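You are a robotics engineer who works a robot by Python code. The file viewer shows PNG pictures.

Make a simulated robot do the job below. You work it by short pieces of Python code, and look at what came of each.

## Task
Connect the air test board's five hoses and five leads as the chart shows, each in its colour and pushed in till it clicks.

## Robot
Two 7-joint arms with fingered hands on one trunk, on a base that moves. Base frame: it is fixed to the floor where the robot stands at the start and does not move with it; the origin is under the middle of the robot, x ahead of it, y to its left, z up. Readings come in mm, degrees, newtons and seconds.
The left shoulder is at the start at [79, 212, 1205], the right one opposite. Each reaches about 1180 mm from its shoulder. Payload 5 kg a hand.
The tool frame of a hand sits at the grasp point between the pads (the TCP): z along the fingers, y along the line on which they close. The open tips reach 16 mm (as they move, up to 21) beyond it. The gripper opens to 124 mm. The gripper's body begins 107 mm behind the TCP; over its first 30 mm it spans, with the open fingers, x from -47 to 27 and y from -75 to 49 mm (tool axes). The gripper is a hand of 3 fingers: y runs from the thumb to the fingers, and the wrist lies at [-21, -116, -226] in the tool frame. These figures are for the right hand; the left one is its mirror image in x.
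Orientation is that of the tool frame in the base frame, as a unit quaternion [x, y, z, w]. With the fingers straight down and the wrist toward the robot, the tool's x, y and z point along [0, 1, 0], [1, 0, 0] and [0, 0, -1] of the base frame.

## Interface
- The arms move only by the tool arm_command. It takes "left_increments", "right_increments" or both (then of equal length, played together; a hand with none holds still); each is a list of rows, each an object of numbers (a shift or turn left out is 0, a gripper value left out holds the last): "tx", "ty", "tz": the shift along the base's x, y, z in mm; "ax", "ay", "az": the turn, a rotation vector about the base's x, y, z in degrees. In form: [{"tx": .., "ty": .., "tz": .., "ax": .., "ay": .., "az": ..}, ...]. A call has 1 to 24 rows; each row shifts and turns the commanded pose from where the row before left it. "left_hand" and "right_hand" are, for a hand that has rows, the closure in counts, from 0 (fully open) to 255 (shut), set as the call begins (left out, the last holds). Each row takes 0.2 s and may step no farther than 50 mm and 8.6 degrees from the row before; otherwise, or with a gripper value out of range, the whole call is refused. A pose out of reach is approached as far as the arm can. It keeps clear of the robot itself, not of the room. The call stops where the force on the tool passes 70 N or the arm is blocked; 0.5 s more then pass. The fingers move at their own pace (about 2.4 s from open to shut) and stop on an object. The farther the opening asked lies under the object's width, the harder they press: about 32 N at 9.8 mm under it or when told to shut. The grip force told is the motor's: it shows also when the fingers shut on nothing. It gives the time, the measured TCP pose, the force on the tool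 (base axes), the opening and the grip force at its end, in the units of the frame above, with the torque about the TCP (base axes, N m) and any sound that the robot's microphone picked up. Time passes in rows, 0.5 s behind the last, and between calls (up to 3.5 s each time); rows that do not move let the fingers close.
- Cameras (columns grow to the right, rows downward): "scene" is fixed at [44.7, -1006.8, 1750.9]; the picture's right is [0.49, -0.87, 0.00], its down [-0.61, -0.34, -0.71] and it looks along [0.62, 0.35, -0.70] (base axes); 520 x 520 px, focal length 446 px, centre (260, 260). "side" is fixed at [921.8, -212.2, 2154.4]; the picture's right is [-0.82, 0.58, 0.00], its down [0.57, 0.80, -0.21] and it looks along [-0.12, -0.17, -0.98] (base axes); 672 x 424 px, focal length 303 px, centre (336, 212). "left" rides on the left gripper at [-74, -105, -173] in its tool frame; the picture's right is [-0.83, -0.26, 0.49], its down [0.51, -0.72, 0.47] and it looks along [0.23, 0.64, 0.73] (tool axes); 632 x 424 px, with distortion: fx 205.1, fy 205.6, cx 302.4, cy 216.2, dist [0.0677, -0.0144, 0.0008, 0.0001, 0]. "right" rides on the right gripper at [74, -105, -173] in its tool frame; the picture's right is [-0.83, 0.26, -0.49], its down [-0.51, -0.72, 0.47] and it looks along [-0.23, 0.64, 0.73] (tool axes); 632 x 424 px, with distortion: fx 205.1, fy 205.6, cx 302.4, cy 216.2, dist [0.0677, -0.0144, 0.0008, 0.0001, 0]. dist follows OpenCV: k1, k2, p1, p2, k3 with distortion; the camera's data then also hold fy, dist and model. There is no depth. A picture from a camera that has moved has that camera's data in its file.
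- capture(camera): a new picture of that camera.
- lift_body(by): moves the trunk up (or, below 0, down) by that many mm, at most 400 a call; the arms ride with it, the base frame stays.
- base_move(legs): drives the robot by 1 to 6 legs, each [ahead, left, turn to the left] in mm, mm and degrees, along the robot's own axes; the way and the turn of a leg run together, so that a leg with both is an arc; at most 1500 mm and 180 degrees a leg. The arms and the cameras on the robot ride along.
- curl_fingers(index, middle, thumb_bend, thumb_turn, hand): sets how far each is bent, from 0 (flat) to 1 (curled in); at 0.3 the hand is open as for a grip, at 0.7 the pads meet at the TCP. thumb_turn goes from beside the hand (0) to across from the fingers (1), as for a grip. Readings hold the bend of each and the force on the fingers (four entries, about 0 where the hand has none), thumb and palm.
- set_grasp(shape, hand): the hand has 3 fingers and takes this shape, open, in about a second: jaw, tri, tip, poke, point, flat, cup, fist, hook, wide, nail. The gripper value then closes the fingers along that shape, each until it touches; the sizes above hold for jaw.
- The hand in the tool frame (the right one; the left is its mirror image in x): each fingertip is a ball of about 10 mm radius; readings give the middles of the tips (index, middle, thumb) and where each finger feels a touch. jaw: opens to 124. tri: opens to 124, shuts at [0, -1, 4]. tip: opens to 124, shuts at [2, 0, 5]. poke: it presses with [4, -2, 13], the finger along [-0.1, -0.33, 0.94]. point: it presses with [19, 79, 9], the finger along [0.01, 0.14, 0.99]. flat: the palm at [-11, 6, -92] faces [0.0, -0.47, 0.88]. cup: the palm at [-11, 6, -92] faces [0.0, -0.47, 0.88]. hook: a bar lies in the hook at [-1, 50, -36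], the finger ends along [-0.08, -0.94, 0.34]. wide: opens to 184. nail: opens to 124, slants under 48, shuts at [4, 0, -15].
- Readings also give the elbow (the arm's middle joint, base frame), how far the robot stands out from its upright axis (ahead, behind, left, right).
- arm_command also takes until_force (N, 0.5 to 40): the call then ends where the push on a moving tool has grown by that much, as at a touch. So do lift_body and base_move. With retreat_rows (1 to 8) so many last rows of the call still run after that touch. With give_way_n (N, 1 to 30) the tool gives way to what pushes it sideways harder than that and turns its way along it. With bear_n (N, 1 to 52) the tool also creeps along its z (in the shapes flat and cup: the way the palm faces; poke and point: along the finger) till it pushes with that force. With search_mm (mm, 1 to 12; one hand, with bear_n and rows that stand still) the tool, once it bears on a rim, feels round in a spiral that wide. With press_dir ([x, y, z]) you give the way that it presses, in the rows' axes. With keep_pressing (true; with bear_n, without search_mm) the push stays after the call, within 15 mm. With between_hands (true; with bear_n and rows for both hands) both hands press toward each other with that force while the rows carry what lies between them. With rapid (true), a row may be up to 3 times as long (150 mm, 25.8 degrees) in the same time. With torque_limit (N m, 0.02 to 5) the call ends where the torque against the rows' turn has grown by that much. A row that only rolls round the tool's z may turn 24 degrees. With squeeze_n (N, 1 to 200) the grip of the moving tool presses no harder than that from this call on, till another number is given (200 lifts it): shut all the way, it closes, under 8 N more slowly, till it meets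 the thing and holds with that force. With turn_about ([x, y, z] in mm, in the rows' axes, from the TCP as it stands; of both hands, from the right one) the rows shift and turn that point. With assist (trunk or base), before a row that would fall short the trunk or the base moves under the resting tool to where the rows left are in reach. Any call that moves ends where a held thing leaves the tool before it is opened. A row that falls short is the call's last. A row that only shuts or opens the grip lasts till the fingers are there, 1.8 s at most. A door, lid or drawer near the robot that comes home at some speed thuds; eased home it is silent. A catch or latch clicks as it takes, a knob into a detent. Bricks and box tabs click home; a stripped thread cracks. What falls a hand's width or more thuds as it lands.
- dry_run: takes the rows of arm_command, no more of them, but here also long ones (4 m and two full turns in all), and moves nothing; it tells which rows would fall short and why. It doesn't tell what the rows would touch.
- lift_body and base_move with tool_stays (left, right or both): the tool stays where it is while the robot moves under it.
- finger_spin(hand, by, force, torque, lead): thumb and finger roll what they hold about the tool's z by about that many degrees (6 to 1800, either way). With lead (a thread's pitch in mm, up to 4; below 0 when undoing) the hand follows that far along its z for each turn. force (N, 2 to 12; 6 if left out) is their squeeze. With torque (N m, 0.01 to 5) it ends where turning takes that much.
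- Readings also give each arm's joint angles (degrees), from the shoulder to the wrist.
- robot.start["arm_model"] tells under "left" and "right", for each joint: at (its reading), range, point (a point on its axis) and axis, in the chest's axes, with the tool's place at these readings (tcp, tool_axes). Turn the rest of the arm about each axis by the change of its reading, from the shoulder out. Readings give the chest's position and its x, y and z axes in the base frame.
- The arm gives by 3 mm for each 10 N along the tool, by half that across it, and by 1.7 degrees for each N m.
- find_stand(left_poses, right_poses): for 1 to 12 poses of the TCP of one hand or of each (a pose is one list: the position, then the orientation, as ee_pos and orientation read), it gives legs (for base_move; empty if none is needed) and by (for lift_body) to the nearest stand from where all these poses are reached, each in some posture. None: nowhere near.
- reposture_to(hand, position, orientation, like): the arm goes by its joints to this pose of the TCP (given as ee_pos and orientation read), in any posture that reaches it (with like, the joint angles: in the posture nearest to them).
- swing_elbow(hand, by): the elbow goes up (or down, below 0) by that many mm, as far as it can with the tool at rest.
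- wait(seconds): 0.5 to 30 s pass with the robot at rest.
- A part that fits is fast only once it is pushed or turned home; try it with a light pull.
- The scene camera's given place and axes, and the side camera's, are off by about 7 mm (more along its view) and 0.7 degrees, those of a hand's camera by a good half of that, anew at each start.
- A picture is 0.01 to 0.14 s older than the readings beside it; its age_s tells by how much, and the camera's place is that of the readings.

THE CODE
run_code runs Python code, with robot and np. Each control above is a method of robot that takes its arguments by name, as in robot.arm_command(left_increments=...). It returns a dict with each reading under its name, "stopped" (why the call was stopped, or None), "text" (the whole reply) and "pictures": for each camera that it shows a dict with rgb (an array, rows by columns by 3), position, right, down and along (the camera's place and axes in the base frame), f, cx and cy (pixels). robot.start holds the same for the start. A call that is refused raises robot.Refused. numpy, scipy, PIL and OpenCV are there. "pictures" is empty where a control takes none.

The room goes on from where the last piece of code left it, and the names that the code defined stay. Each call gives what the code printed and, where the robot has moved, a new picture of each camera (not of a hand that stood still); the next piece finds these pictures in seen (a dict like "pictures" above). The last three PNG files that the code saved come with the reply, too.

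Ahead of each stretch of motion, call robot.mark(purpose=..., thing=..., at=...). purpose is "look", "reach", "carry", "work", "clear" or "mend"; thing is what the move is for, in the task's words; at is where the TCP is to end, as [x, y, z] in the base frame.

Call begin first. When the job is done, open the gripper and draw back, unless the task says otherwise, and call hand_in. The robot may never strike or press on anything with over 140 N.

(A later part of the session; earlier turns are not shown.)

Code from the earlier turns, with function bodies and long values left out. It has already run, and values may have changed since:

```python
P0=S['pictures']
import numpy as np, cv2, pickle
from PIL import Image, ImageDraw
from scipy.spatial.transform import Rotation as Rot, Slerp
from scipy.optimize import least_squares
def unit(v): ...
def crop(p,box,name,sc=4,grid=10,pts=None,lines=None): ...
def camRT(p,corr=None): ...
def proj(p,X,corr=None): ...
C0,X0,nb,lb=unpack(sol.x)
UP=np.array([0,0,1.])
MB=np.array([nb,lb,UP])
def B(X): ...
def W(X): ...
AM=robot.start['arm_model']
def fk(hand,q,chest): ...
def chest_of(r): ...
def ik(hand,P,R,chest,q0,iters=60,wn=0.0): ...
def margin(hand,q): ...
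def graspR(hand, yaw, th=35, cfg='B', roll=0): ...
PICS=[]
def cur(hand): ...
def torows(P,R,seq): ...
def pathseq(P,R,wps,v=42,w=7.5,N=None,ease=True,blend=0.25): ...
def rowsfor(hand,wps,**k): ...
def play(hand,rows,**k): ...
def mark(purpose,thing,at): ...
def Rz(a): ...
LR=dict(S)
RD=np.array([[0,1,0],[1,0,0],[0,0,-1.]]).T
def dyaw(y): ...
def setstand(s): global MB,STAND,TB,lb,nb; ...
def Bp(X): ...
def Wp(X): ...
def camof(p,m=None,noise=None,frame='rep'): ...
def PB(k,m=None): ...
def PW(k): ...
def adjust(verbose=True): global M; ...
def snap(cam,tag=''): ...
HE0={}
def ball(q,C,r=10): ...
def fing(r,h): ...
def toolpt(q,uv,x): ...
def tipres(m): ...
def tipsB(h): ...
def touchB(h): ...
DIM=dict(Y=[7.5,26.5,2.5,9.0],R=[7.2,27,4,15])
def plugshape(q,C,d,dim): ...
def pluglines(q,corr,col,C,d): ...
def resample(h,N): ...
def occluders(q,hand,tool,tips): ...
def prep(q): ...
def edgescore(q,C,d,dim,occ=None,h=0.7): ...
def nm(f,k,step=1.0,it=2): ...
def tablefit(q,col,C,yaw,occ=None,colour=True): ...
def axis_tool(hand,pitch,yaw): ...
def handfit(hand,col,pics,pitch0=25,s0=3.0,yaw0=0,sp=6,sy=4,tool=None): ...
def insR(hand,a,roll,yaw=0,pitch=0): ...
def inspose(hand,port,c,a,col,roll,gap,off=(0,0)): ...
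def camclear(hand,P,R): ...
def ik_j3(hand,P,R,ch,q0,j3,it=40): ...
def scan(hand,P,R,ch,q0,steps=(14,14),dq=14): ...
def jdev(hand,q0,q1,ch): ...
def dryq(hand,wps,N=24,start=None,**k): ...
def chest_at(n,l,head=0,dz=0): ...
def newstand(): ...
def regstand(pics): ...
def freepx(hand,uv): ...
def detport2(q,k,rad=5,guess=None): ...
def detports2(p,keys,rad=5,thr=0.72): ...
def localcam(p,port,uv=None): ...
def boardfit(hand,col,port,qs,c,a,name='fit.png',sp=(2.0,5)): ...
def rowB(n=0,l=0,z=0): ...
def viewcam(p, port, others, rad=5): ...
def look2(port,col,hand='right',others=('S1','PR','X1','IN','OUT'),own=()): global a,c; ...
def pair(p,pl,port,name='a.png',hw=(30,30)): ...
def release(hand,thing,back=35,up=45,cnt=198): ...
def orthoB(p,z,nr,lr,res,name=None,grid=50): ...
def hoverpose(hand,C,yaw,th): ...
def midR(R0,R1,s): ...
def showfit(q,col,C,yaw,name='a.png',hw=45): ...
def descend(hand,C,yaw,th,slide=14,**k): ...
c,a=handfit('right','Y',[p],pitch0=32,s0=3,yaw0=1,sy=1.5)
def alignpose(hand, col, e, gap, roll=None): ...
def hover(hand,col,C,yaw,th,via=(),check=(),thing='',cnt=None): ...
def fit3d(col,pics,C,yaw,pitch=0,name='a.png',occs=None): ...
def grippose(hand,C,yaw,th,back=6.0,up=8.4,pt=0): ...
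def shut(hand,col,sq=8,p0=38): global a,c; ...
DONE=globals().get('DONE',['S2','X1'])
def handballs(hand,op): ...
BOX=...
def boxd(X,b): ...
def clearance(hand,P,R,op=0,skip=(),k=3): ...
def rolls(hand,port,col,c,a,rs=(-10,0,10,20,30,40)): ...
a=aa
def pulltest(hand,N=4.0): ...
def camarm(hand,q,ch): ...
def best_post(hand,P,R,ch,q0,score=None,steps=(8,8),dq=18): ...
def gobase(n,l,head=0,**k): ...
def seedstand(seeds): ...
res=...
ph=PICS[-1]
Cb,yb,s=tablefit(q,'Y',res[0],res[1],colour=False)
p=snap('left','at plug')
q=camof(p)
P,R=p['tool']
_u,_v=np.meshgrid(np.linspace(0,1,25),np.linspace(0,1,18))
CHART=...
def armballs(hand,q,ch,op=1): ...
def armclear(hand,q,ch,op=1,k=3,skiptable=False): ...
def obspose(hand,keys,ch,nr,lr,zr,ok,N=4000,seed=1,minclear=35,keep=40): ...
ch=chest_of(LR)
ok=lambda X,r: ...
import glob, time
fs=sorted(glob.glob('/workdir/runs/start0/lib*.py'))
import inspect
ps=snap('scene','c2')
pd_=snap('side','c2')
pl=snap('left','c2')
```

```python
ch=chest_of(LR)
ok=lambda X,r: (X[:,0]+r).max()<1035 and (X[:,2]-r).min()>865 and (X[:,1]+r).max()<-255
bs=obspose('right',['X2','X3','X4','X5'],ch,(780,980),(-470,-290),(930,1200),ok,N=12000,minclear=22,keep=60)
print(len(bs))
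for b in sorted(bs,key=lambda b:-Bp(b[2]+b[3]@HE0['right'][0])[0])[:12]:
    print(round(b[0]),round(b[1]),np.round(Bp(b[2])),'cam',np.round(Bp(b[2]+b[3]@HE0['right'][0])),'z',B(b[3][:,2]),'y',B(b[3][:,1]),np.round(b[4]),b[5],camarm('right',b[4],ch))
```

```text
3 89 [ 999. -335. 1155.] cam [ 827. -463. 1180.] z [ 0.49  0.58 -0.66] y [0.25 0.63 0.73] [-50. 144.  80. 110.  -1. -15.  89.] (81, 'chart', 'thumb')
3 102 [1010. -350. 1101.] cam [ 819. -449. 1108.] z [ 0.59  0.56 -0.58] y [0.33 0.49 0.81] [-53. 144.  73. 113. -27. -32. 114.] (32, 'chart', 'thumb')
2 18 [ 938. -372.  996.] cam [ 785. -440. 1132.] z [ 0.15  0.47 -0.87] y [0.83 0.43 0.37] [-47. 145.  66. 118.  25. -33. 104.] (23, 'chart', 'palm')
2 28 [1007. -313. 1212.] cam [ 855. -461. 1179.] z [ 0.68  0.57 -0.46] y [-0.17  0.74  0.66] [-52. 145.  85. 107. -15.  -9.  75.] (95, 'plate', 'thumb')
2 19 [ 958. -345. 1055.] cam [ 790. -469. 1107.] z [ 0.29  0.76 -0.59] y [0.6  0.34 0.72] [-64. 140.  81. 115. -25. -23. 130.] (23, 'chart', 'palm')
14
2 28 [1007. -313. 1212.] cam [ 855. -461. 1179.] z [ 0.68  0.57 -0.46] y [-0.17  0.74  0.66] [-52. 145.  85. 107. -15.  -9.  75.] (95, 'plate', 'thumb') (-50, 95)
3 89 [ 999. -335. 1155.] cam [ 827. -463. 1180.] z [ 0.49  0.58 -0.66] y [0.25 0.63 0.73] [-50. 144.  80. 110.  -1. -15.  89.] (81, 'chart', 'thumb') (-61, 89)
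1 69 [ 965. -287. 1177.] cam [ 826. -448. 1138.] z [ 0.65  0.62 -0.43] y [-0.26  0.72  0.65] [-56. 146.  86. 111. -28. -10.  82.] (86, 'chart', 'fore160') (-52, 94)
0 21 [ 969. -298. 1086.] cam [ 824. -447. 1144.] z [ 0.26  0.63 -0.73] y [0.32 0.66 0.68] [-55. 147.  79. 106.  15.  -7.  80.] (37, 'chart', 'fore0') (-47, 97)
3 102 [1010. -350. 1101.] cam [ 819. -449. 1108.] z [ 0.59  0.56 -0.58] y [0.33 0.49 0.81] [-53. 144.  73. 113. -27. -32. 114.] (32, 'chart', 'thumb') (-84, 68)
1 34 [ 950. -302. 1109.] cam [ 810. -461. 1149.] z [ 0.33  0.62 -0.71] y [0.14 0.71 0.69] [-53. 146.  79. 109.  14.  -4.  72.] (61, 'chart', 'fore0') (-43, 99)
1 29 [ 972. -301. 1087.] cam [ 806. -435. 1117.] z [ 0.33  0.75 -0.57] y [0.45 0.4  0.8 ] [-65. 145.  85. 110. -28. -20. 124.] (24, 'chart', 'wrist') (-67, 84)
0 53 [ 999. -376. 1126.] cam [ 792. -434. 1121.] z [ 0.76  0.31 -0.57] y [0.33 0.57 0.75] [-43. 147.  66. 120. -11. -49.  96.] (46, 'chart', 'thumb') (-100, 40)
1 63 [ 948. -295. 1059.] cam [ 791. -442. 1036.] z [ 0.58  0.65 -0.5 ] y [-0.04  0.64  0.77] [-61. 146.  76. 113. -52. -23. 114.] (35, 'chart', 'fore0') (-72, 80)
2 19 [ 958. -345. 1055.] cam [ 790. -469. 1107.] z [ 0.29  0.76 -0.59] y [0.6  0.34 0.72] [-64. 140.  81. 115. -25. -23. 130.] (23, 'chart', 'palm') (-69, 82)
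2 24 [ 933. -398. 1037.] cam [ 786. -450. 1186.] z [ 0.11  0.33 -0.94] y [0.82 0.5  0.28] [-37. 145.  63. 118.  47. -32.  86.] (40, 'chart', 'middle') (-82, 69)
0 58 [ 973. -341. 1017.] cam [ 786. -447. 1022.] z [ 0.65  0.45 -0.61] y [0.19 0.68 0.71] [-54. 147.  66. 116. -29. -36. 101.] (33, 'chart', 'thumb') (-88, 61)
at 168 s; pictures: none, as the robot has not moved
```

```python
ok=lambda X,r: (X[:,0]+r).max()<1035 and (X[:,2]-r).min()>850 and (X[:,1]+r).max()<-255
t0=time.time()
bs=obspose('right',['X2','X3','X4','X5'],ch,(640,800),(-560,-290),(880,1120),ok,N=5000,minclear=22,keep=150)
print(len(bs),time.time()-t0)
def camB(b,h='right'): return Bp(b[2]+b[3]@HE0[h][0])
def azel(cam,k='X3'):
    v=cam-PB(k)+[10,0,0]; return np.round([np.degrees(np.arctan2(-v[0],abs(v[1]))),np.degrees(np.arcsin(v[2]/np.linalg.norm(v))),np.linalg.norm(v)])
for b in sorted([b for b in bs if b[0]>8],key=lambda b:azel(camB(b))[0])[:14]:
    print(round(b[0]),round(b[1]),np.round(Bp(b[2])),'cam',np.round(camB(b)),azel(camB(b)),'z',B(b[3][:,2]),'y',B(b[3][:,1]),np.round(b[4]),b[5],camarm('right',b[4],ch))
print(np.array(AM['right']['range']).T, np.array(AM['left']['range']).T)
```

```text
13 18 [ 776. -481.  910.] cam [ 696. -559. 1093.] z [-0.25  0.45 -0.86] y [0.86 0.52 0.02] [-42. 132.  51. 131.  47. -20.  88.] (33, 'chart', 'index')
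12 55 [ 863. -374. 1093.] cam [ 722. -534. 1068.] z [ 0.63  0.6  -0.49] y [-0.22  0.75  0.63] [-54. 133.  74. 128. -41. -17.  91.] (82, 'chart', 'thumb')
12 55 [ 916. -401. 1102.] cam [ 761. -550. 1106.] z [ 0.57  0.56 -0.61] y [-0.04  0.76  0.65] [-54. 132.  79. 123. -15. -10.  79.] (41, 'chart', 'thumb')
11 76 [ 896. -375. 1084.] cam [ 763. -537. 1035.] z [ 0.56  0.73 -0.39] y [-0.22  0.59  0.78] [-55. 135.  68. 120. -86. -27. 141.] (50, 'chart', 'fore0')
11 111 [ 923. -431. 1087.] cam [ 730. -522. 1057.] z [ 0.79  0.39 -0.48] y [0.12 0.67 0.73] [-44. 136.  59. 130. -33. -46.  98.] (31, 'chart', 'thumb')
82 17.99424171447754
12 55 [ 916. -401. 1102.] cam [ 761. -550. 1106.] [ 29.  21. 619.] z [ 0.57  0.56 -0.61] y [-0.04  0.76  0.65] [-54. 132.  79. 123. -15. -10.  79.] (41, 'chart', 'thumb') (-52, 94)
11 76 [ 896. -375. 1084.] cam [ 763. -537. 1035.] [ 29.  15. 585.] z [ 0.56  0.73 -0.39] y [-0.22  0.59  0.78] [-55. 135.  68. 120. -86. -27. 141.] (50, 'chart', 'fore0') (-69, 83)
8 49 [ 938. -370. 1078.] cam [ 772. -506. 1098.] [ 30.  22. 575.] z [ 0.55  0.49 -0.67] y [0.08 0.77 0.63] [-50. 139.  72. 119. -11. -17.  83.] (42, 'chart', 'thumb') (-63, 87)
12 55 [ 863. -374. 1093.] cam [ 722. -534. 1068.] [ 33.  18. 613.] z [ 0.63  0.6  -0.49] y [-0.22  0.75  0.63] [-54. 133.  74. 128. -41. -17.  91.] (82, 'chart', 'thumb') (-64, 86)
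11 111 [ 923. -431. 1087.] cam [ 730. -522. 1057.] [ 33.  17. 595.] z [ 0.79  0.39 -0.48] y [0.12 0.67 0.73] [-44. 136.  59. 130. -33. -46.  98.] (31, 'chart', 'thumb') (-97, 45)
8 14 [ 875. -424. 1017.] cam [ 703. -554. 1030.] [ 33.  14. 628.] z [ 0.38  0.78 -0.49] y [0.44 0.32 0.84] [-58. 131.  61. 126. -63. -38. 154.] (41, 'chart', 'middle') (-68, 83)
13 18 [ 776. -481.  910.] cam [ 696. -559. 1093.] [ 34.  19. 654.] z [-0.25  0.45 -0.86] y [0.86 0.52 0.02] [-42. 132.  51. 131.  47. -20.  88.] (33, 'chart', 'index') (-67, 84)
9 78 [ 905. -391. 1074.] cam [ 726. -509. 1048.] [ 34.  17. 584.] z [ 0.72  0.49 -0.49] y [0.03 0.69 0.73] [-48. 138.  62. 128. -39. -38. 101.] (46, 'chart', 'thumb') (-91, 57)
9 122 [ 929. -462. 1110.] cam [ 720. -515. 1100.] [ 34.  21. 609.] z [ 0.82  0.14 -0.55] y [0.28 0.74 0.61] [-35. 138.  58. 134.  -8. -54.  81.] (43, 'chart', 'thumb') (-97, 47)
9 31 [ 870. -435. 1050.] cam [ 689. -552. 1057.] [ 35.  16. 641.] z [ 0.73  0.32 -0.61] y [0.04 0.87 0.5 ] [-40. 135.  57. 135. -16. -35.  75.] (60, 'chart', 'thumb') (-81, 71)
11 25 [ 894. -381. 1071.] cam [ 714. -494. 1105.] [ 36.  22. 598.] z [ 0.41  0.7  -0.58] y [0.51 0.35 0.79] [-55. 136.  70. 128. -30. -36. 130.] (75, 'chart', 'middle') (-83, 68)
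10 25 [ 849. -421. 1078.] cam [ 677. -549. 1102.] [ 36.  20. 659.] z [ 0.49  0.58 -0.66] y [0.25 0.63 0.73] [-49. 129.  68. 134. -24. -26. 104.] (93, 'chart', 'thumb') (-77, 75)
8 22 [ 896. -406.  985.] cam [ 706. -498. 1027.] [ 36.  15. 581.] z [ 0.53  0.45 -0.72] y [0.42 0.6  0.68] [-52. 139.  60. 128. -22. -41. 107.] (23, 'chart', 'thumb') (-94, 52)
9 71 [ 895. -403. 1161.] cam [ 706. -490. 1106.] [ 37.  22. 600.] z [ 0.82  0.44 -0.37] y [0.05 0.58 0.81] [-41. 138.  62. 134. -33. -53.  99.] (91, 'chart', 'thumb') (-103, 32)
[[ -66.  -23. -147.    2. -164. -115. -172.]
 [ 170.  147.  147.  144.  164.  115.  172.]] [[ -66.  -23. -147.    2. -164. -115. -172.]
 [ 170.  147.  147.  144.  164.  115.  172.]]
at 168 s; pictures: none, as the robot has not moved
```

```python
mark('reach','yellow lead (S1 to X2), free plug',cur('left')[0])
shut('left','Y',sq=10,p0=42)
P,R=cur('left'); print(Bp(P+R@c), B(R@a))
```

```text
stopped: None | t 169.6
  left B [ 702.81 -139.54  822.  ] F [0.31 0.32 0.3 ] open 6.8 grip 5.1 q [53.0, 80.1, -45.0, 105.2, 132.1, -67.5, -39.7] el [ 378.  180. 1118.]
   ['left_mean force: [-0.14, 0.05, 0.07]', 'left_touch: [[-1.2, 3.6, -6.7], -, [-0.1, -9.7, -7.8]]', 'right_mean force: [-0.01, -0.05, 0.02]', "left joints allow a turn about the tool's z of: [140.0, -200.0]"]
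  tips [[-5.9, 11.3, -13.7], [12.7, -4.4, -62.0], [-2.6, -17.4, -16.7]] ff [7.4, 0.1, 0.0, 0.0, 7.4, 0.1] bend [0.74, 0.96, 0.5, 1.0] mom [-0.06  0.01  0.03]
  tips [[708.3, -138.9, 836.1], [737.9, -100.2, 859.6], [696.0, -112.6, 836.2]] touch [[703.0, -133.2, 827.8], None, [696.9, -121.2, 827.9]]
in hand: centre [-3.58 -3.42 -5.42] pitch 41.6 yaw 0.5 s 3.2 dy,de [-0.69 -0.86] camoff [] score 243
[ 696.91 -128.78  828.43] [-0.83 -0.56  0.01]
at 170 s; pictures: scene, left, side, fit.png
```

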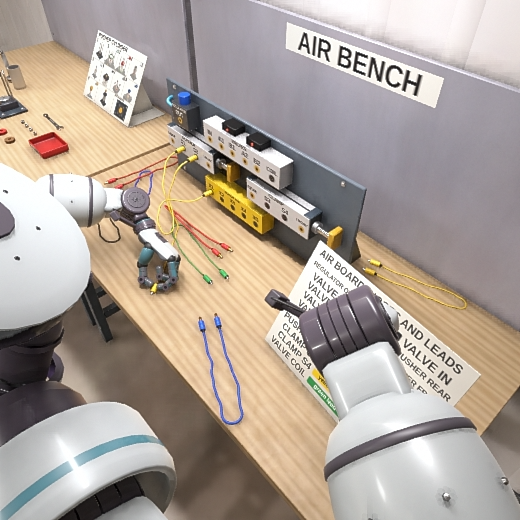

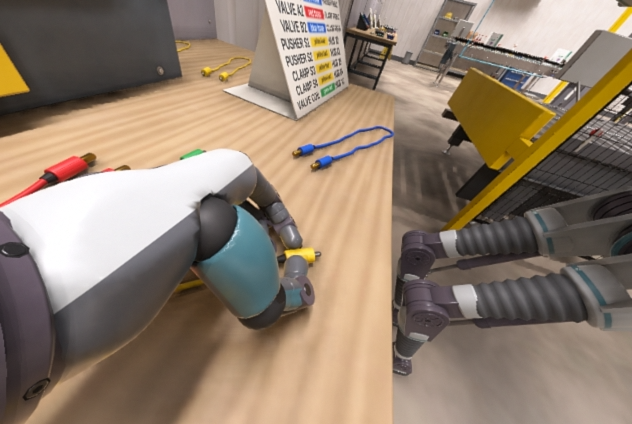

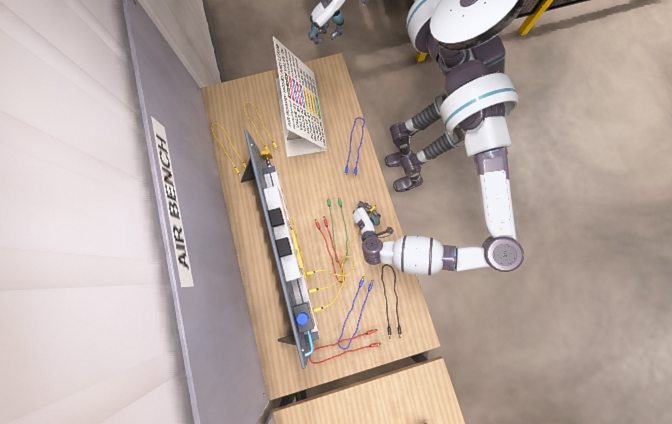

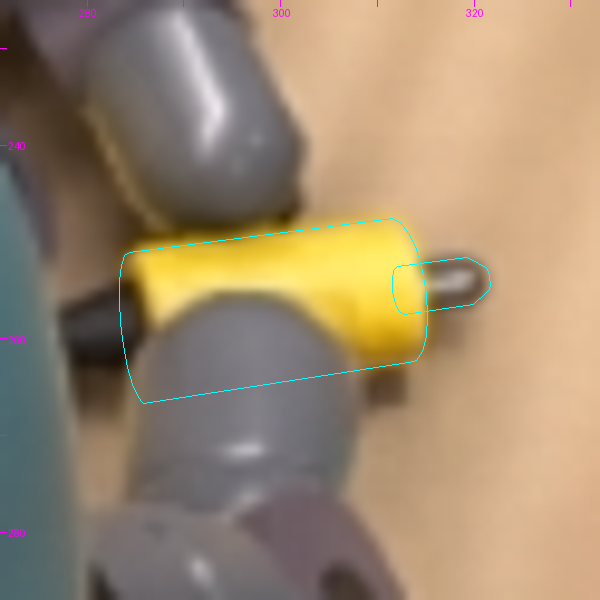

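```python
G0=dict(c=c.copy(),a=a.copy())
rolls('left','X2','Y',c,axis_tool('left',34,0),rs=(-10,-5,0,5,10))
P,R=cur('left')
Pi,Ri=inspose('left','X2',c,axis_tool('left',36,0.5),'Y',0,26)
wps=[(P+UP*35,R),(Wp([760,-110,900]),graspR('left',-95,40)),(Wp([900,-20,900]),graspR('left',-25,38)),(Pi-nb*25+UP*4,Ri),(Pi,Ri)]
t=dryq('left',wps+[(Pi+nb*40,Ri)]); print(t)
if 'every' in t:
    mark('carry','yellow lead to hub X2',Pi)
    r=play('left',rowsfor('left',wps,v=30,w=7),squeeze_n=26); fing(r,'left'); print(r.get('left_touch'))
    p=snap('left','X2'); c,a=handfit('left','Y',[p],pitch0=35,s0=3,sp=10,sy=1.5)
```

```text
roll -10 shut [(4.5, 'hub', 'index'), (12.4, 'X1', 'index'), (28.9, 'pusher', 'index')] open [(4.5, 'hub', 'index'), (7.8, 'X1', 'index')]
roll -5 shut [(4.5, 'hub', 'index'), (9.5, 'X1', 'index'), (29.9, 'valves', 'cam')] open [(3.9, 'X1', 'index'), (4.5, 'hub', 'index')]
roll 0 shut [(4.5, 'hub', 'index'), (6.2, 'X1', 'index'), (29.9, 'valves', 'cam')] open [(0.3, 'X1', 'index'), (4.5, 'hub', 'index')]
roll 5 shut [(2.8, 'X1', 'index'), (4.5, 'hub', 'index'), (29.9, 'valves', 'cam')] open [(-3.1, 'X1', 'index'), (4.5, 'hub', 'index')]
roll 10 shut [(-1.1, 'X1', 'index'), (4.5, 'hub', 'index'), (29.9, 'valves', 'cam')] open [(-6.9, 'X1', 'index'), (4.5, 'hub', 'index')]
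every row is in reach
stopped: None | t 176.7
  left B [1005.44    5.19  874.9 ] F [-0.3  -0.64  0.5 ] open 3.2 grip 11.7 q [48.7, 39.0, -8.7, 109.2, -0.8, -95.7, 108.3] el [469.   9. 864.]
   ['left_touch: [[-3.4, 5.1, -5.9], -, [-3.4, -9.6, -6.5]]', "left joints allow a turn about the tool's z of: [110.0, -190.0]"]
  tips [[-6.4, 11.2, -12.4], [13.2, -3.1, -71.4], [-3.0, -15.7, -16.0]] ff [14.7, 0.0, 0.1, 0.1, 14.2, 0.0] bend [0.74, 1.0, 0.5, 1.0] mom [-0.01  0.06  0.  ]
[[-3.4, 5.1, -5.9], None, [-3.4, -9.6, -6.5]]
in hand: centre [-4.37 -2.5  -3.58] pitch 35.8 yaw -0.8 s 3.9 dy,de [-0.49 -1.67] camoff [] score 257
at 177 s; pictures: scene, left, side, fit.png
```

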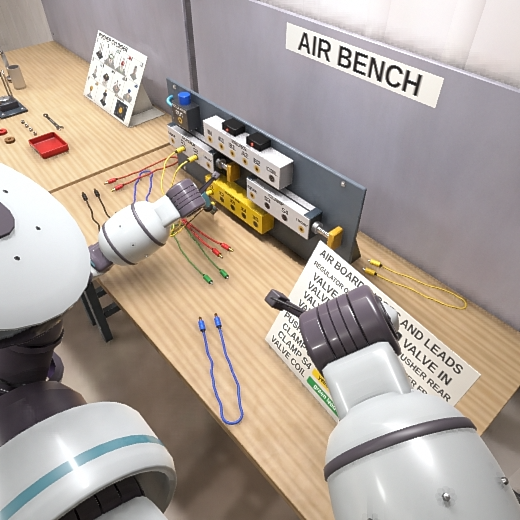

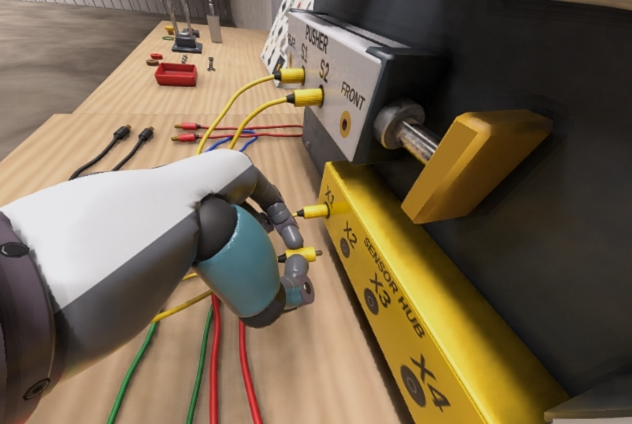

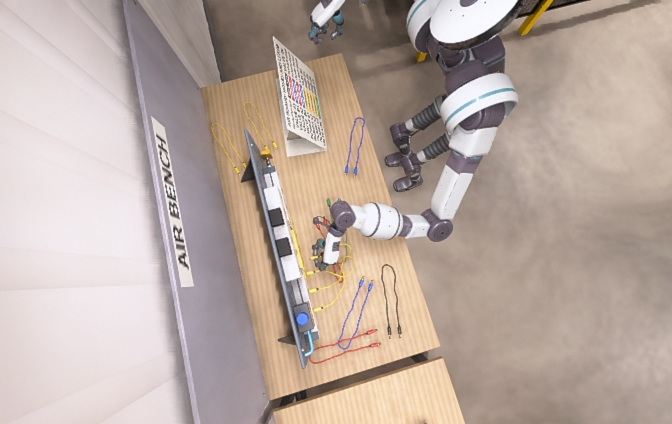

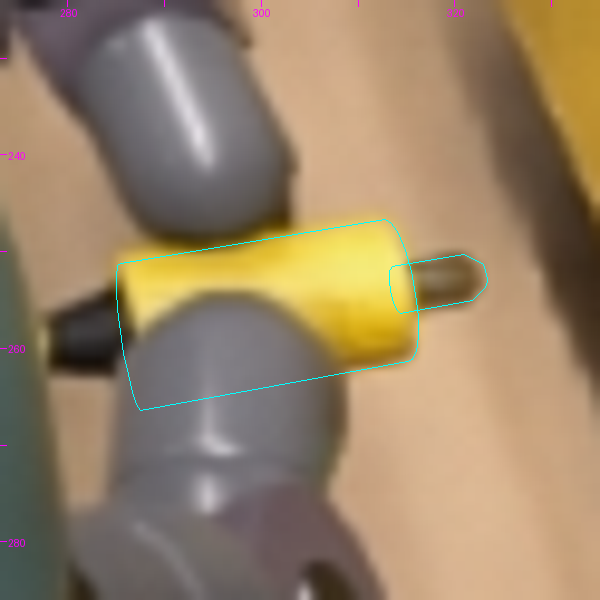

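```python
print(armclear('left',LR['left_joint angles'],chest_of(LR),0,k=5))
def touchmid(hand):
    t=LR.get(hand+'_touch')
    if t and isinstance(t[0],(list,tuple)) and isinstance(t[2],(list,tuple)): return (np.array(t[0])+np.array(t[2]))/2
    return None
def portshift(p,port,others,rad=6,thr=0.76):
    # 3D shift of the board, as seen by this camera, against the model (base axes)
    q=camof(p); ob_={}
    for k in [port]+[k for k in others if k!=port and k not in DONE]:
        u,v=detport2(q,k,rad)
        if v>thr: ob_[k]=u
    p['obs2']=ob_; ks=list(ob_)
    if not ks: print('  no ports'); return np.zeros(3)
    w=np.array([1.5 if k==port else 1/(1+np.linalg.norm(PB(k)-PB(port))/100) for k in ks])
    f=lambda x: np.r_[((proj(q,np.array([PW(k) for k in ks])+x)-np.array([ob_[k] for k in ks]))*w[:,None]/0.3).ravel(),x/1.5]
    o=least_squares(f,np.zeros(3),loss='soft_l1')
    print('  board shift',B(o.x),{k:np.round(ob_[k]-proj(q,PW(k)+o.x),1).tolist() for k in ks}); return o.x
def look1(port,col,hand,others=(),p=None,yaw0=0,sy=1.5,sp=8):
    global c,a,SH
    p=p or snap(hand,port); sx=1 if hand=='right' else -1
    c,a=handfit(hand,col,[p],pitch0=np.degrees(np.arctan2(a[2],sx*a[0])),s0=3.5,yaw0=yaw0,sp=sp,sy=sy)
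    SH=portshift(p,port,others); P,R=cur(hand); tip=P+R@(c+a*(DIM[col][1]/2+DIM[col][3])); e=B(tip-PW(port)-SH); q=camof(p)
    print('  touch mid',touchmid(hand),'tip - port',e,'aim left %.1f up %.1f'%tuple(np.degrees(np.arcsin(B(R@a)[1:]))),'ray',B(unit(tip-camRT(q)[1])))
    t=np.arange(25)*2*np.pi/24; X=PW(port)+SH; u=proj(q,(P+R@c+X)/2); hw=int(max(np.abs(proj(q,np.array([P+R@(c-a*20),X+12*nb]))-u).max(),14)+5)
    crop(q,(int(u[0])-hw,int(u[1])-hw,int(u[0])+hw,int(u[1])+hw),'fit.png',400/hw,lines=pluglines(q,None,col,P+R@c,R@a)+[proj(q,X+10.5*(np.cos(t)[:,None]*lb+np.sin(t)[:,None]*UP)),proj(q,np.array([X,X-25*nb]))],pts=[proj(q,X)])
    return e
e=look1('X2','Y','left',('X3','X4','PF'),p=p)
```

```text
[(25, 'table', 'fore310'), (43, 'hub', 'index'), (68, 'pusher', 'index'), (74, 'valves', 'cam'), (83, 'clamp', 'cam')]
in hand: centre [-4.36 -2.49 -3.57] pitch 35.8 yaw -0.8 s 3.9 dy,de [-0.49 -1.68] camoff [] score 257
  board shift [-0.29 -0.39 -0.52] {'X2': [-0.0, 0.0], 'X3': [0.0, -0.0], 'X4': [-0.1, -0.0], 'PF': [0.2, -0.1]}
  touch mid [-3.4  -2.25 -6.2 ] tip - port [-24.13   0.01  -0.59] aim left -1.3 up -0.1 ray [ 0.31  0.47 -0.83]
at 177 s; pictures: fit.png
```

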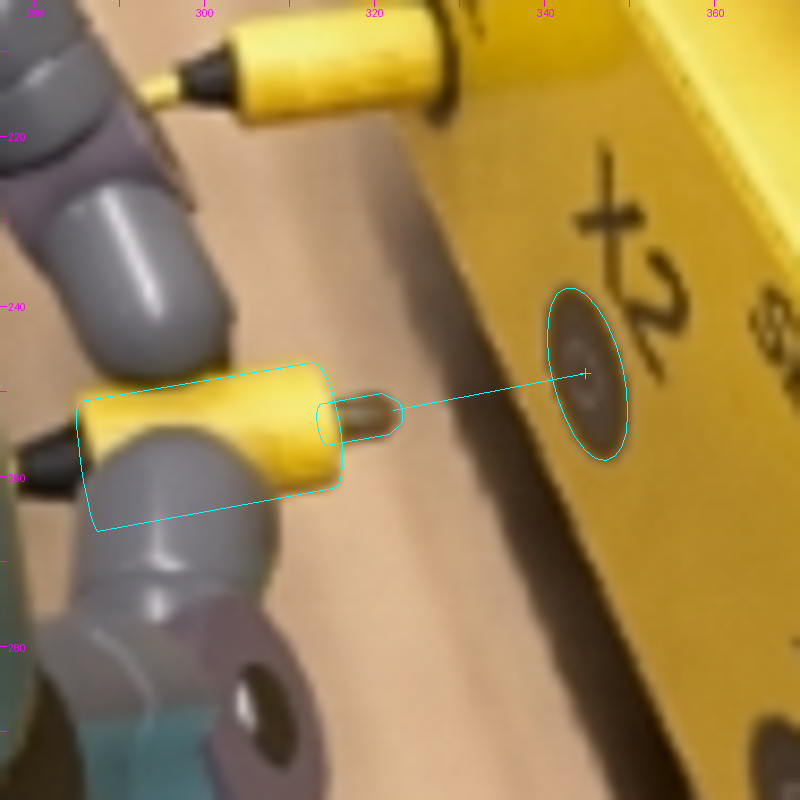

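```python
def feed(hand,port,col,e,thing,deep=5,F=4.5):
    global P_ref,e_ref
    P,R=cur(hand); P_ref,e_ref=P.copy(),np.array(e); gap=-e[0]; k=max(1,int(np.ceil((gap-4)/5.0)))
    rows=[rowB((gap-4)/k,-e[1]/k,-e[2]/k)]*k+[rowB(1.5)]*int(round((4+deep)/1.5))
    mark('work',thing,P+W([gap+DIM[col][3],-e[1],-e[2]]))
    r=play(hand,rows,until_force=F); print('  tip at',tipnow(hand)); return r
def tipnow(hand): return e_ref+B(cur(hand)[0]-P_ref)
r=feed('left','X2','Y',e*[1,1,0.3],'yellow lead into hub X2')
p=snap('left','X2b'); u=proj(camof(p),PW('X2')-15*nb); crop(p,(u[0]-35,u[1]-35,u[0]+35,u[1]+35),'a.png',10)
```

```text
stopped: stopped in row 11 (left hand): the force on the tool changed by as much as was asked; the commanded pose now lies on the row's line, as far along as the tool got | t 180.0
  left B [1034.4     6.82  873.9 ] F [-0.42  0.27 -1.3 ] open 2.9 grip 26.1 q [52.3, 37.7, -10.6, 104.9, -1.7, -94.3, 108.0] el [495.   1. 869.]
   ['left_touch: [[-2.2, 5.9, -5.6], -, [-0.6, -9.1, -5.9]]', "left joints allow a turn about the tool's z of: [110.0, -40.0]", "stopped in row 11 (left hand): the force on the tool changed by as much as was asked; the commanded pose now lies on the row's line, as far along as the tool got"]
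  tip at [ 4.83  1.65 -1.18]
at 180 s; pictures: scene, left, side, a.png
```

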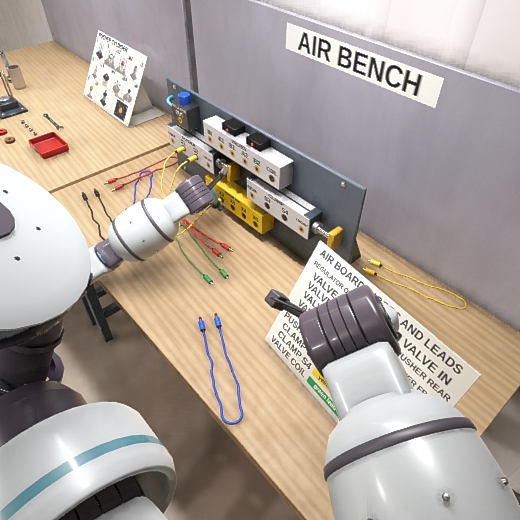

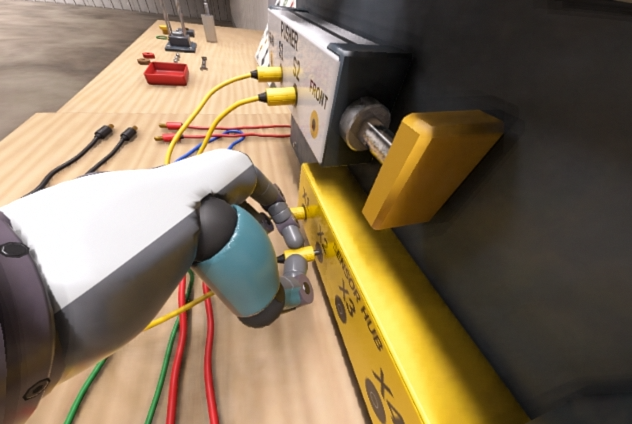

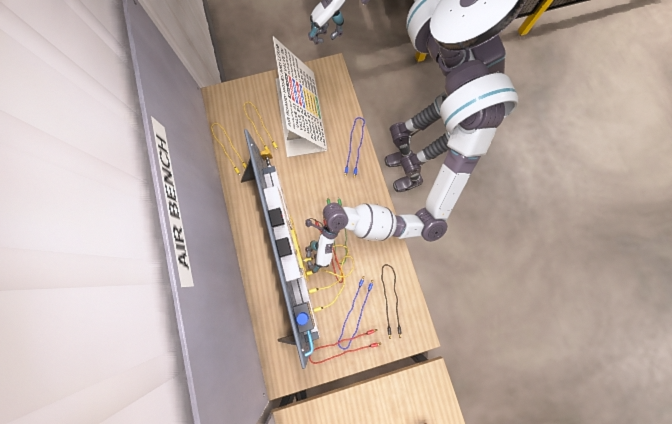

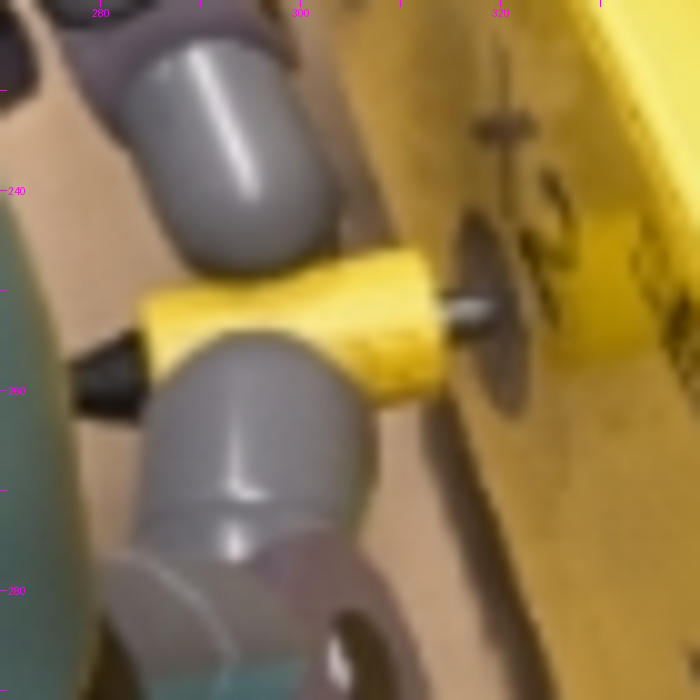

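```python
def home(hand,mm=13,F=18,l=0,z=0):
    n=int(round(mm/1.2)); r=play(hand,[rowB(1.2,l/n,z/n)]*n,until_force=F,squeeze_n=200,**{hand+'_hand':255}); print('  tip at',tipnow(hand)); fing(r,hand); return 'heard: snap' in r['text']
print(home('left',12,18,l=-0.8))
```

```text
stopped: None | t 182.3
  left B [1041.82    5.14  875.7 ] F [-11.89  -0.04  -0.8 ] open 3.3 grip 32.4 q [53.4, 37.1, -11.0, 103.5, -2.0, -94.0, 107.6] el [502.  -4. 867.]
   ['left_touch: [[0.1, 4.5, -6.0], -, [-0.1, -9.5, -6.7]]', "left joints allow a turn about the tool's z of: [110.0, -40.0]", 'heard: snap']
  tip at [12.24 -0.04  0.62]
  tips [[-5.4, 10.5, -13.1], [13.2, -3.1, -71.4], [-2.3, -17.5, -15.8]] ff [29.0, 0.0, 0.1, 0.0, 28.1, 0.0] bend [0.74, 1.0, 0.5, 1.0] mom [-0.    0.01  0.01]
True
at 182 s; pictures: scene, left, side
```

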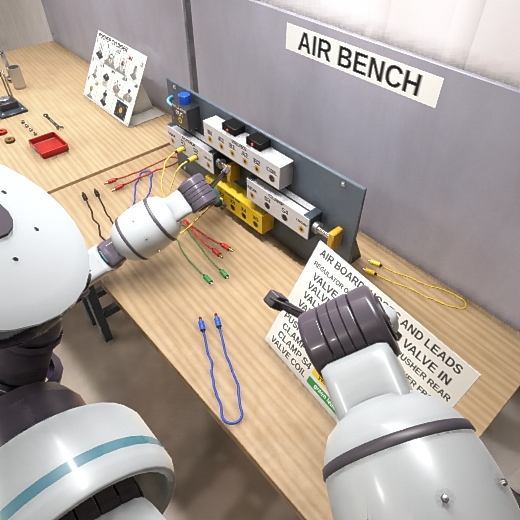

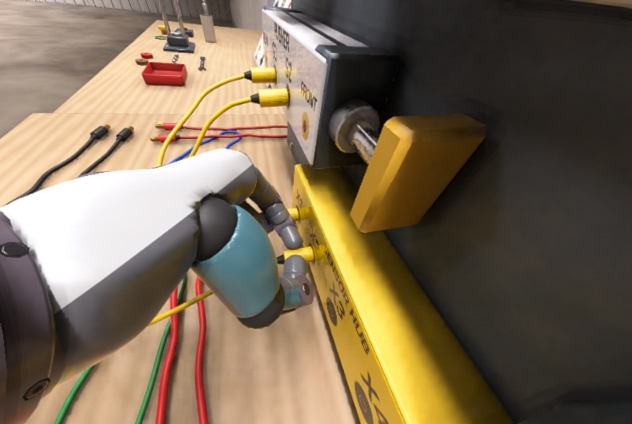

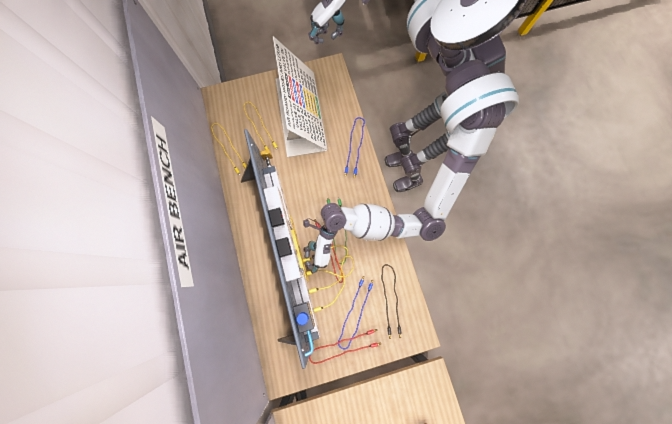

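```python
if pulltest('left'):
    DONE.append('X2'); r=release('left','yellow lead in X2',back=45,up=55,cnt=206)
    pd_=snap('side','afterX2'); pl=snap('left','afterX2'); ps=snap('scene','afterX2')
    orthoB(pl,827,(700,1100),(-300,300),0.6,'a.png'); crop(ps,(130,120,290,300),'b.png',6)
```

```text
stopped: None | t 184.7
  left B [1037.57    5.42  872.7 ] F [7.53 0.06 0.6 ] open 1.9 grip 32.3 q [52.7, 37.3, -10.6, 104.4, -2.0, -94.1, 107.6] el [500.  -2. 868.]
   ['left_touch: [[-3.3, 4.9, -6.6], -, [-2.1, -8.3, -6.4]]', "left joints allow a turn about the tool's z of: [110.0, -40.0]"]
  PULL ?
at 185 s; pictures: scene, left, side
```

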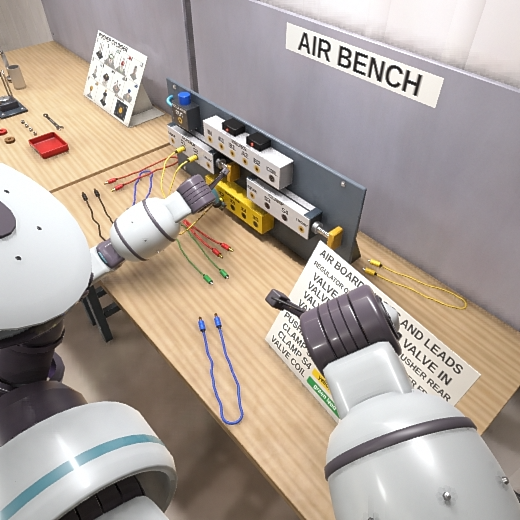

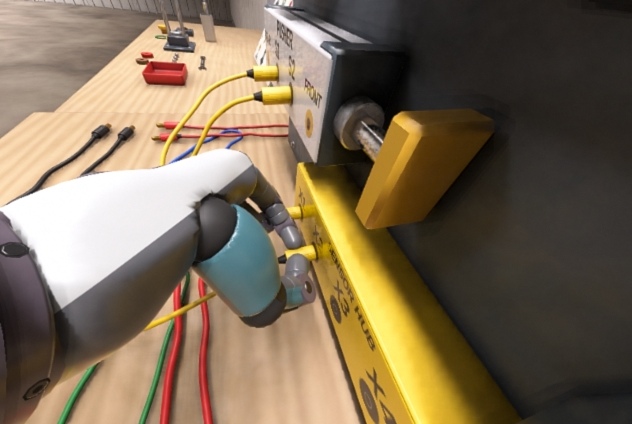

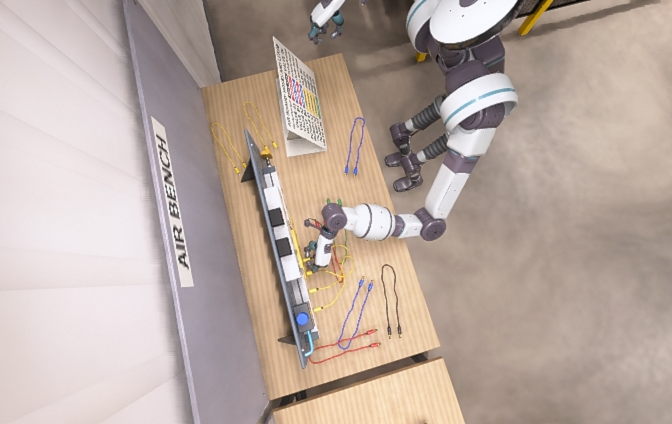

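```python
def pulltest(hand,N=3.5):
    F=-B(LR[hand+'_force'])[0]; d=0.56*(max(F,-2)+N)+0.5; n=int(np.ceil(d/1.2))
    r=play(hand,[rowB(-d/n)]*n,until_force=float(max(2,F+N+1.5))); f=B(r[hand+'_force'])[0]; ok=f>1.8 or (bool(r['stopped']) and 'force' in r['stopped']); print('  PULL held' if ok else '  PULL ?',f); return ok
def release(hand,thing,back=35,up=45,cnt=198,more=()):
    P,R=cur(hand); f=B(LR[hand+'_force'])[0]; P1=P-R[:,2]*22-nb*6; P2=P1-R[:,2]*(up-22)-nb*back
    mark('clear',thing,P2)
    rows=[rowB(float(np.clip(0.4*f,0.2,3))),rowB(0)]+torows(P,R,pathseq(P,R,[(P1,R),(P2,R)]+list(more),v=16))
    return play(hand,rows,**{hand+'_hand':cnt},until_force=12)
DONE.append('X2'); r=release('left','yellow lead in X2',back=45,up=55,cnt=206)
pd_=snap('side','afterX2'); pl=snap('left','afterX2'); ps=snap('scene','afterX2')
orthoB(pl,827,(700,1100),(-300,300),0.6,'a.png'); crop(ps,(130,120,290,300),'b.png',6)
```

```text
stopped: None | t 189.3
  left B [954.25   5.62 919.9 ] F [-0.52  0.56  0.2 ] open 24.4 grip 0.1 q [45.4, 41.4, -4.0, 118.3, 1.7, -101.8, 107.0] el [446.  27. 869.]
   ["left joints allow a turn about the tool's z of: [360.0, -20.0]"]
at 189 s; pictures: scene, left, side, a.png, b.png
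```

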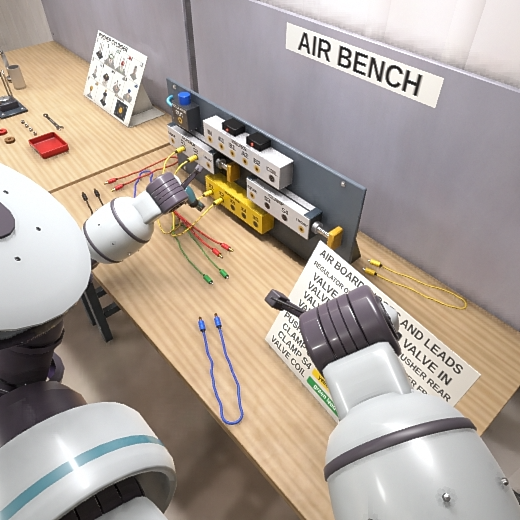

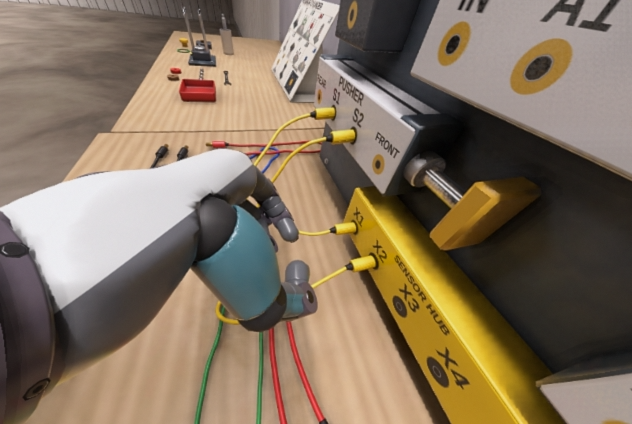

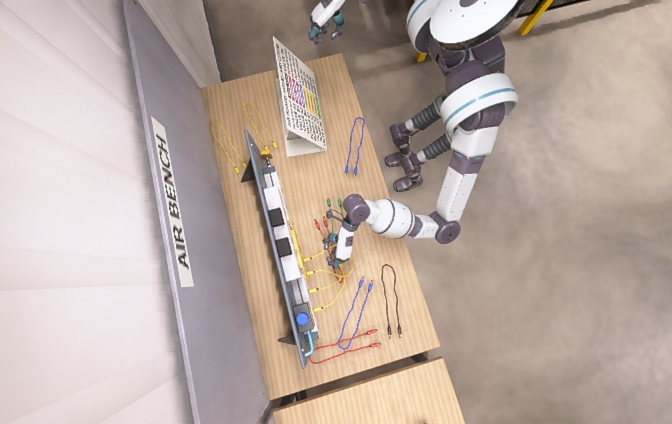

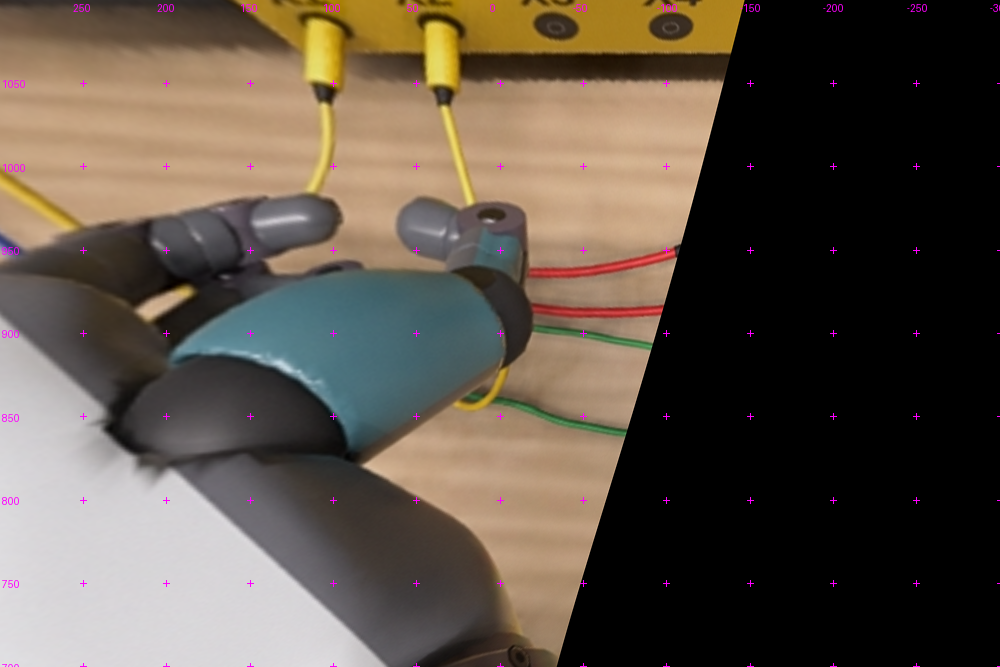

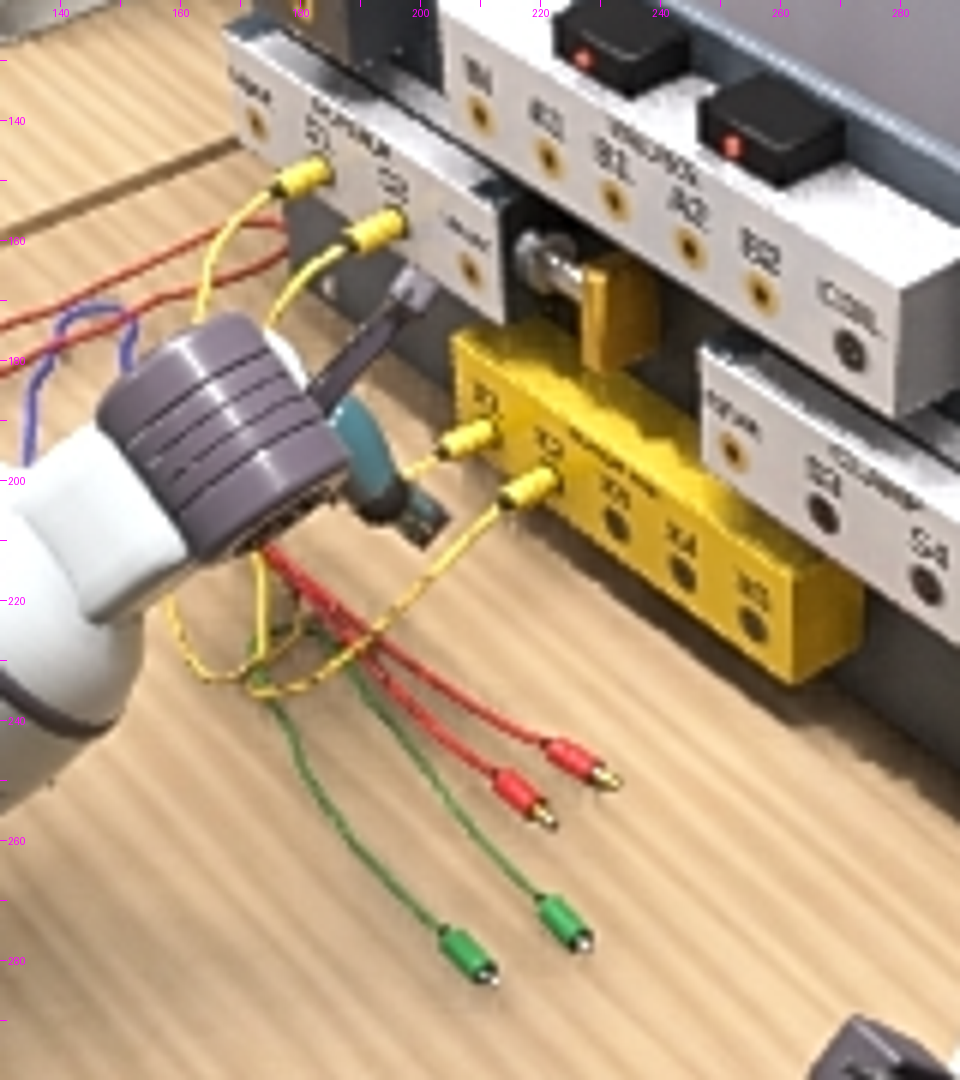

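```python
for i,p_ in list(enumerate(PICS))[-32:]: print(i,p_['cam'],p_['tag'],p_['stand'],np.round(Bp(p_['tool'][0])) if 'tool' in p_ else '')
p1=[p_ for p_ in PICS if p_['tag']=='c2' and p_['cam']=='scene'][-1]
crop(p1,(145,180,215,250),'a.png',13)
pd_=snap('side','t'); orthoB(pd_,827,(780,1080),(-200,250),0.5,'b.png')
```

```text
68 left S1 2 [1106.  467. 1007.]
69 right S1 2 [1013.  225.  976.]
70 left S1 2 [1106.  467. 1007.]
71 right S1 2 [1023.  227.  973.]
72 left S1 2 [1107.  467. 1008.]
73 right S1 push 2 [1031.  227.  974.]
74 left S1 push 2 [1106.  467. 1008.]
75 right after S1 2 [1029.  226.  974.]
76 scene  2 
77 side  2 
78 left  2 [1107.  467. 1007.]
79 right after S1 2 [ 959.  221. 1019.]
80 scene  2 
81 side  2 
82 left  2 [1106.  467. 1008.]
83 right hover 2 [732. -80. 884.]
84 scene  2 
85 side  2 
86 right st3 3 [ 728. -743. 1161.]
87 left st3 3 [ 718. -170. 1039.]
88 side  3 
89 left hover 3 [ 738. -103.  885.]
90 left at plug 3 [ 698. -132.  822.]
91 scene c2 3 
92 side c2 3 
93 left c2 3 [ 698. -132.  822.]
94 left shut 3 [ 698. -132.  822.]
95 left X2 3 [1001.   13.  875.]
96 left X2b 3 [1030.   14.  874.]
97 side afterX2 3 
98 left afterX2 3 [949.  13. 920.]
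99 scene afterX2 3
at 189 s; pictures: a.png, b.png
```

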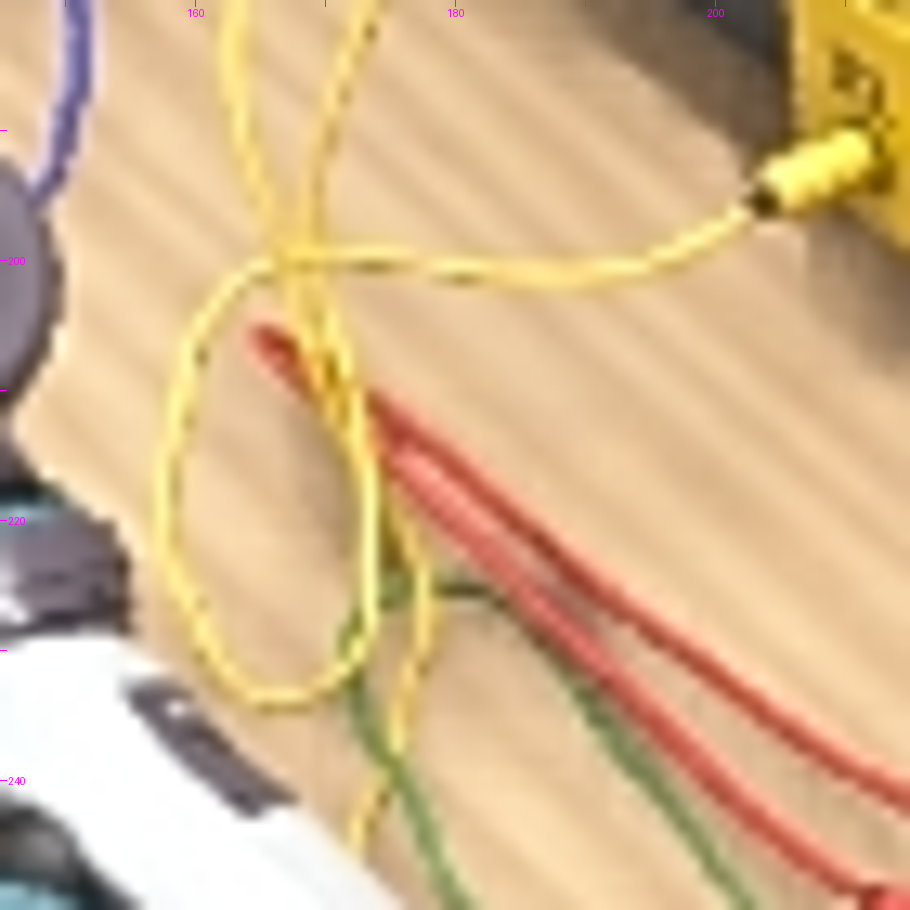

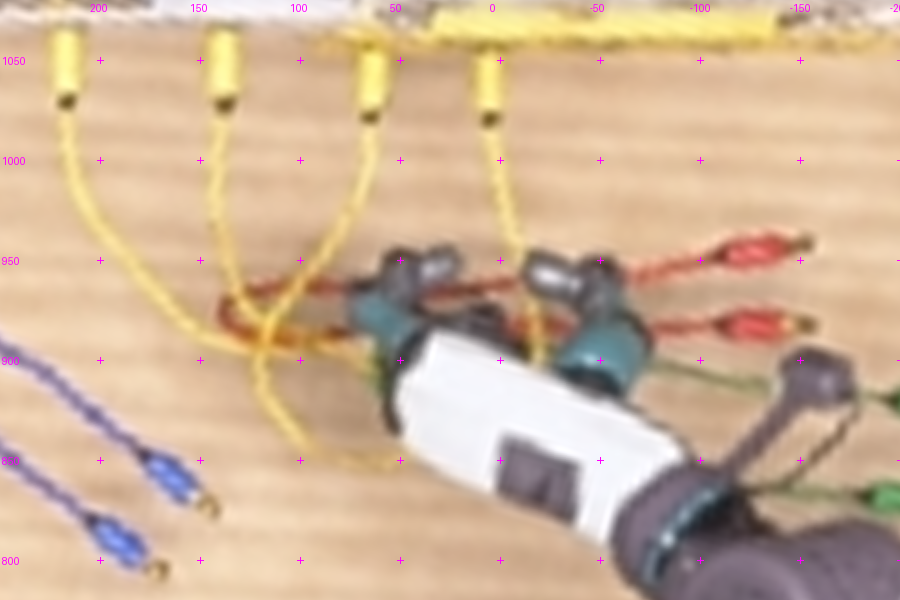

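```python
ims=[]
for i in (79,82,83,87,89,78):
    p_=PICS[i]; q=camof(p_); X=Wp([910,95,835]); cc=(X-camRT(q)[1])@camRT(q)[0]; u=proj(q,X); print(i,cc,u)
    if cc[2]>20 and 0<u[0]<632 and 0<u[1]<424:
        hw=int(min(100,max(25,95*205/cc[2]))); ims.append(np.array(crop(p_,(int(u[0])-hw,int(u[1])-hw,int(u[0])+hw,int(u[1])+hw),None,350/hw).resize((700,700))))
for k,nm_ in enumerate(('a.png','b.png','c.png')):
    if ims[2*k:2*k+2]: Image.fromarray(np.hstack(ims[2*k:2*k+2])).save(nm_)
```

```text
79 [ 39.01  70.99 425.8 ] [321.24 250.58]
82 [408.34 155.55 306.32] [597.51 329.21]
83 [268.54  49.82 199.01] [600.53 271.95]
87 [-280.    304.31  266.02] [ 69.06 470.87]
89 [-241.55  133.22  125.43] [-89.27 433.59]
78 [408.78 155.15 305.92] [598.23 329.08]
at 189 s; pictures: a.png, b.png
```

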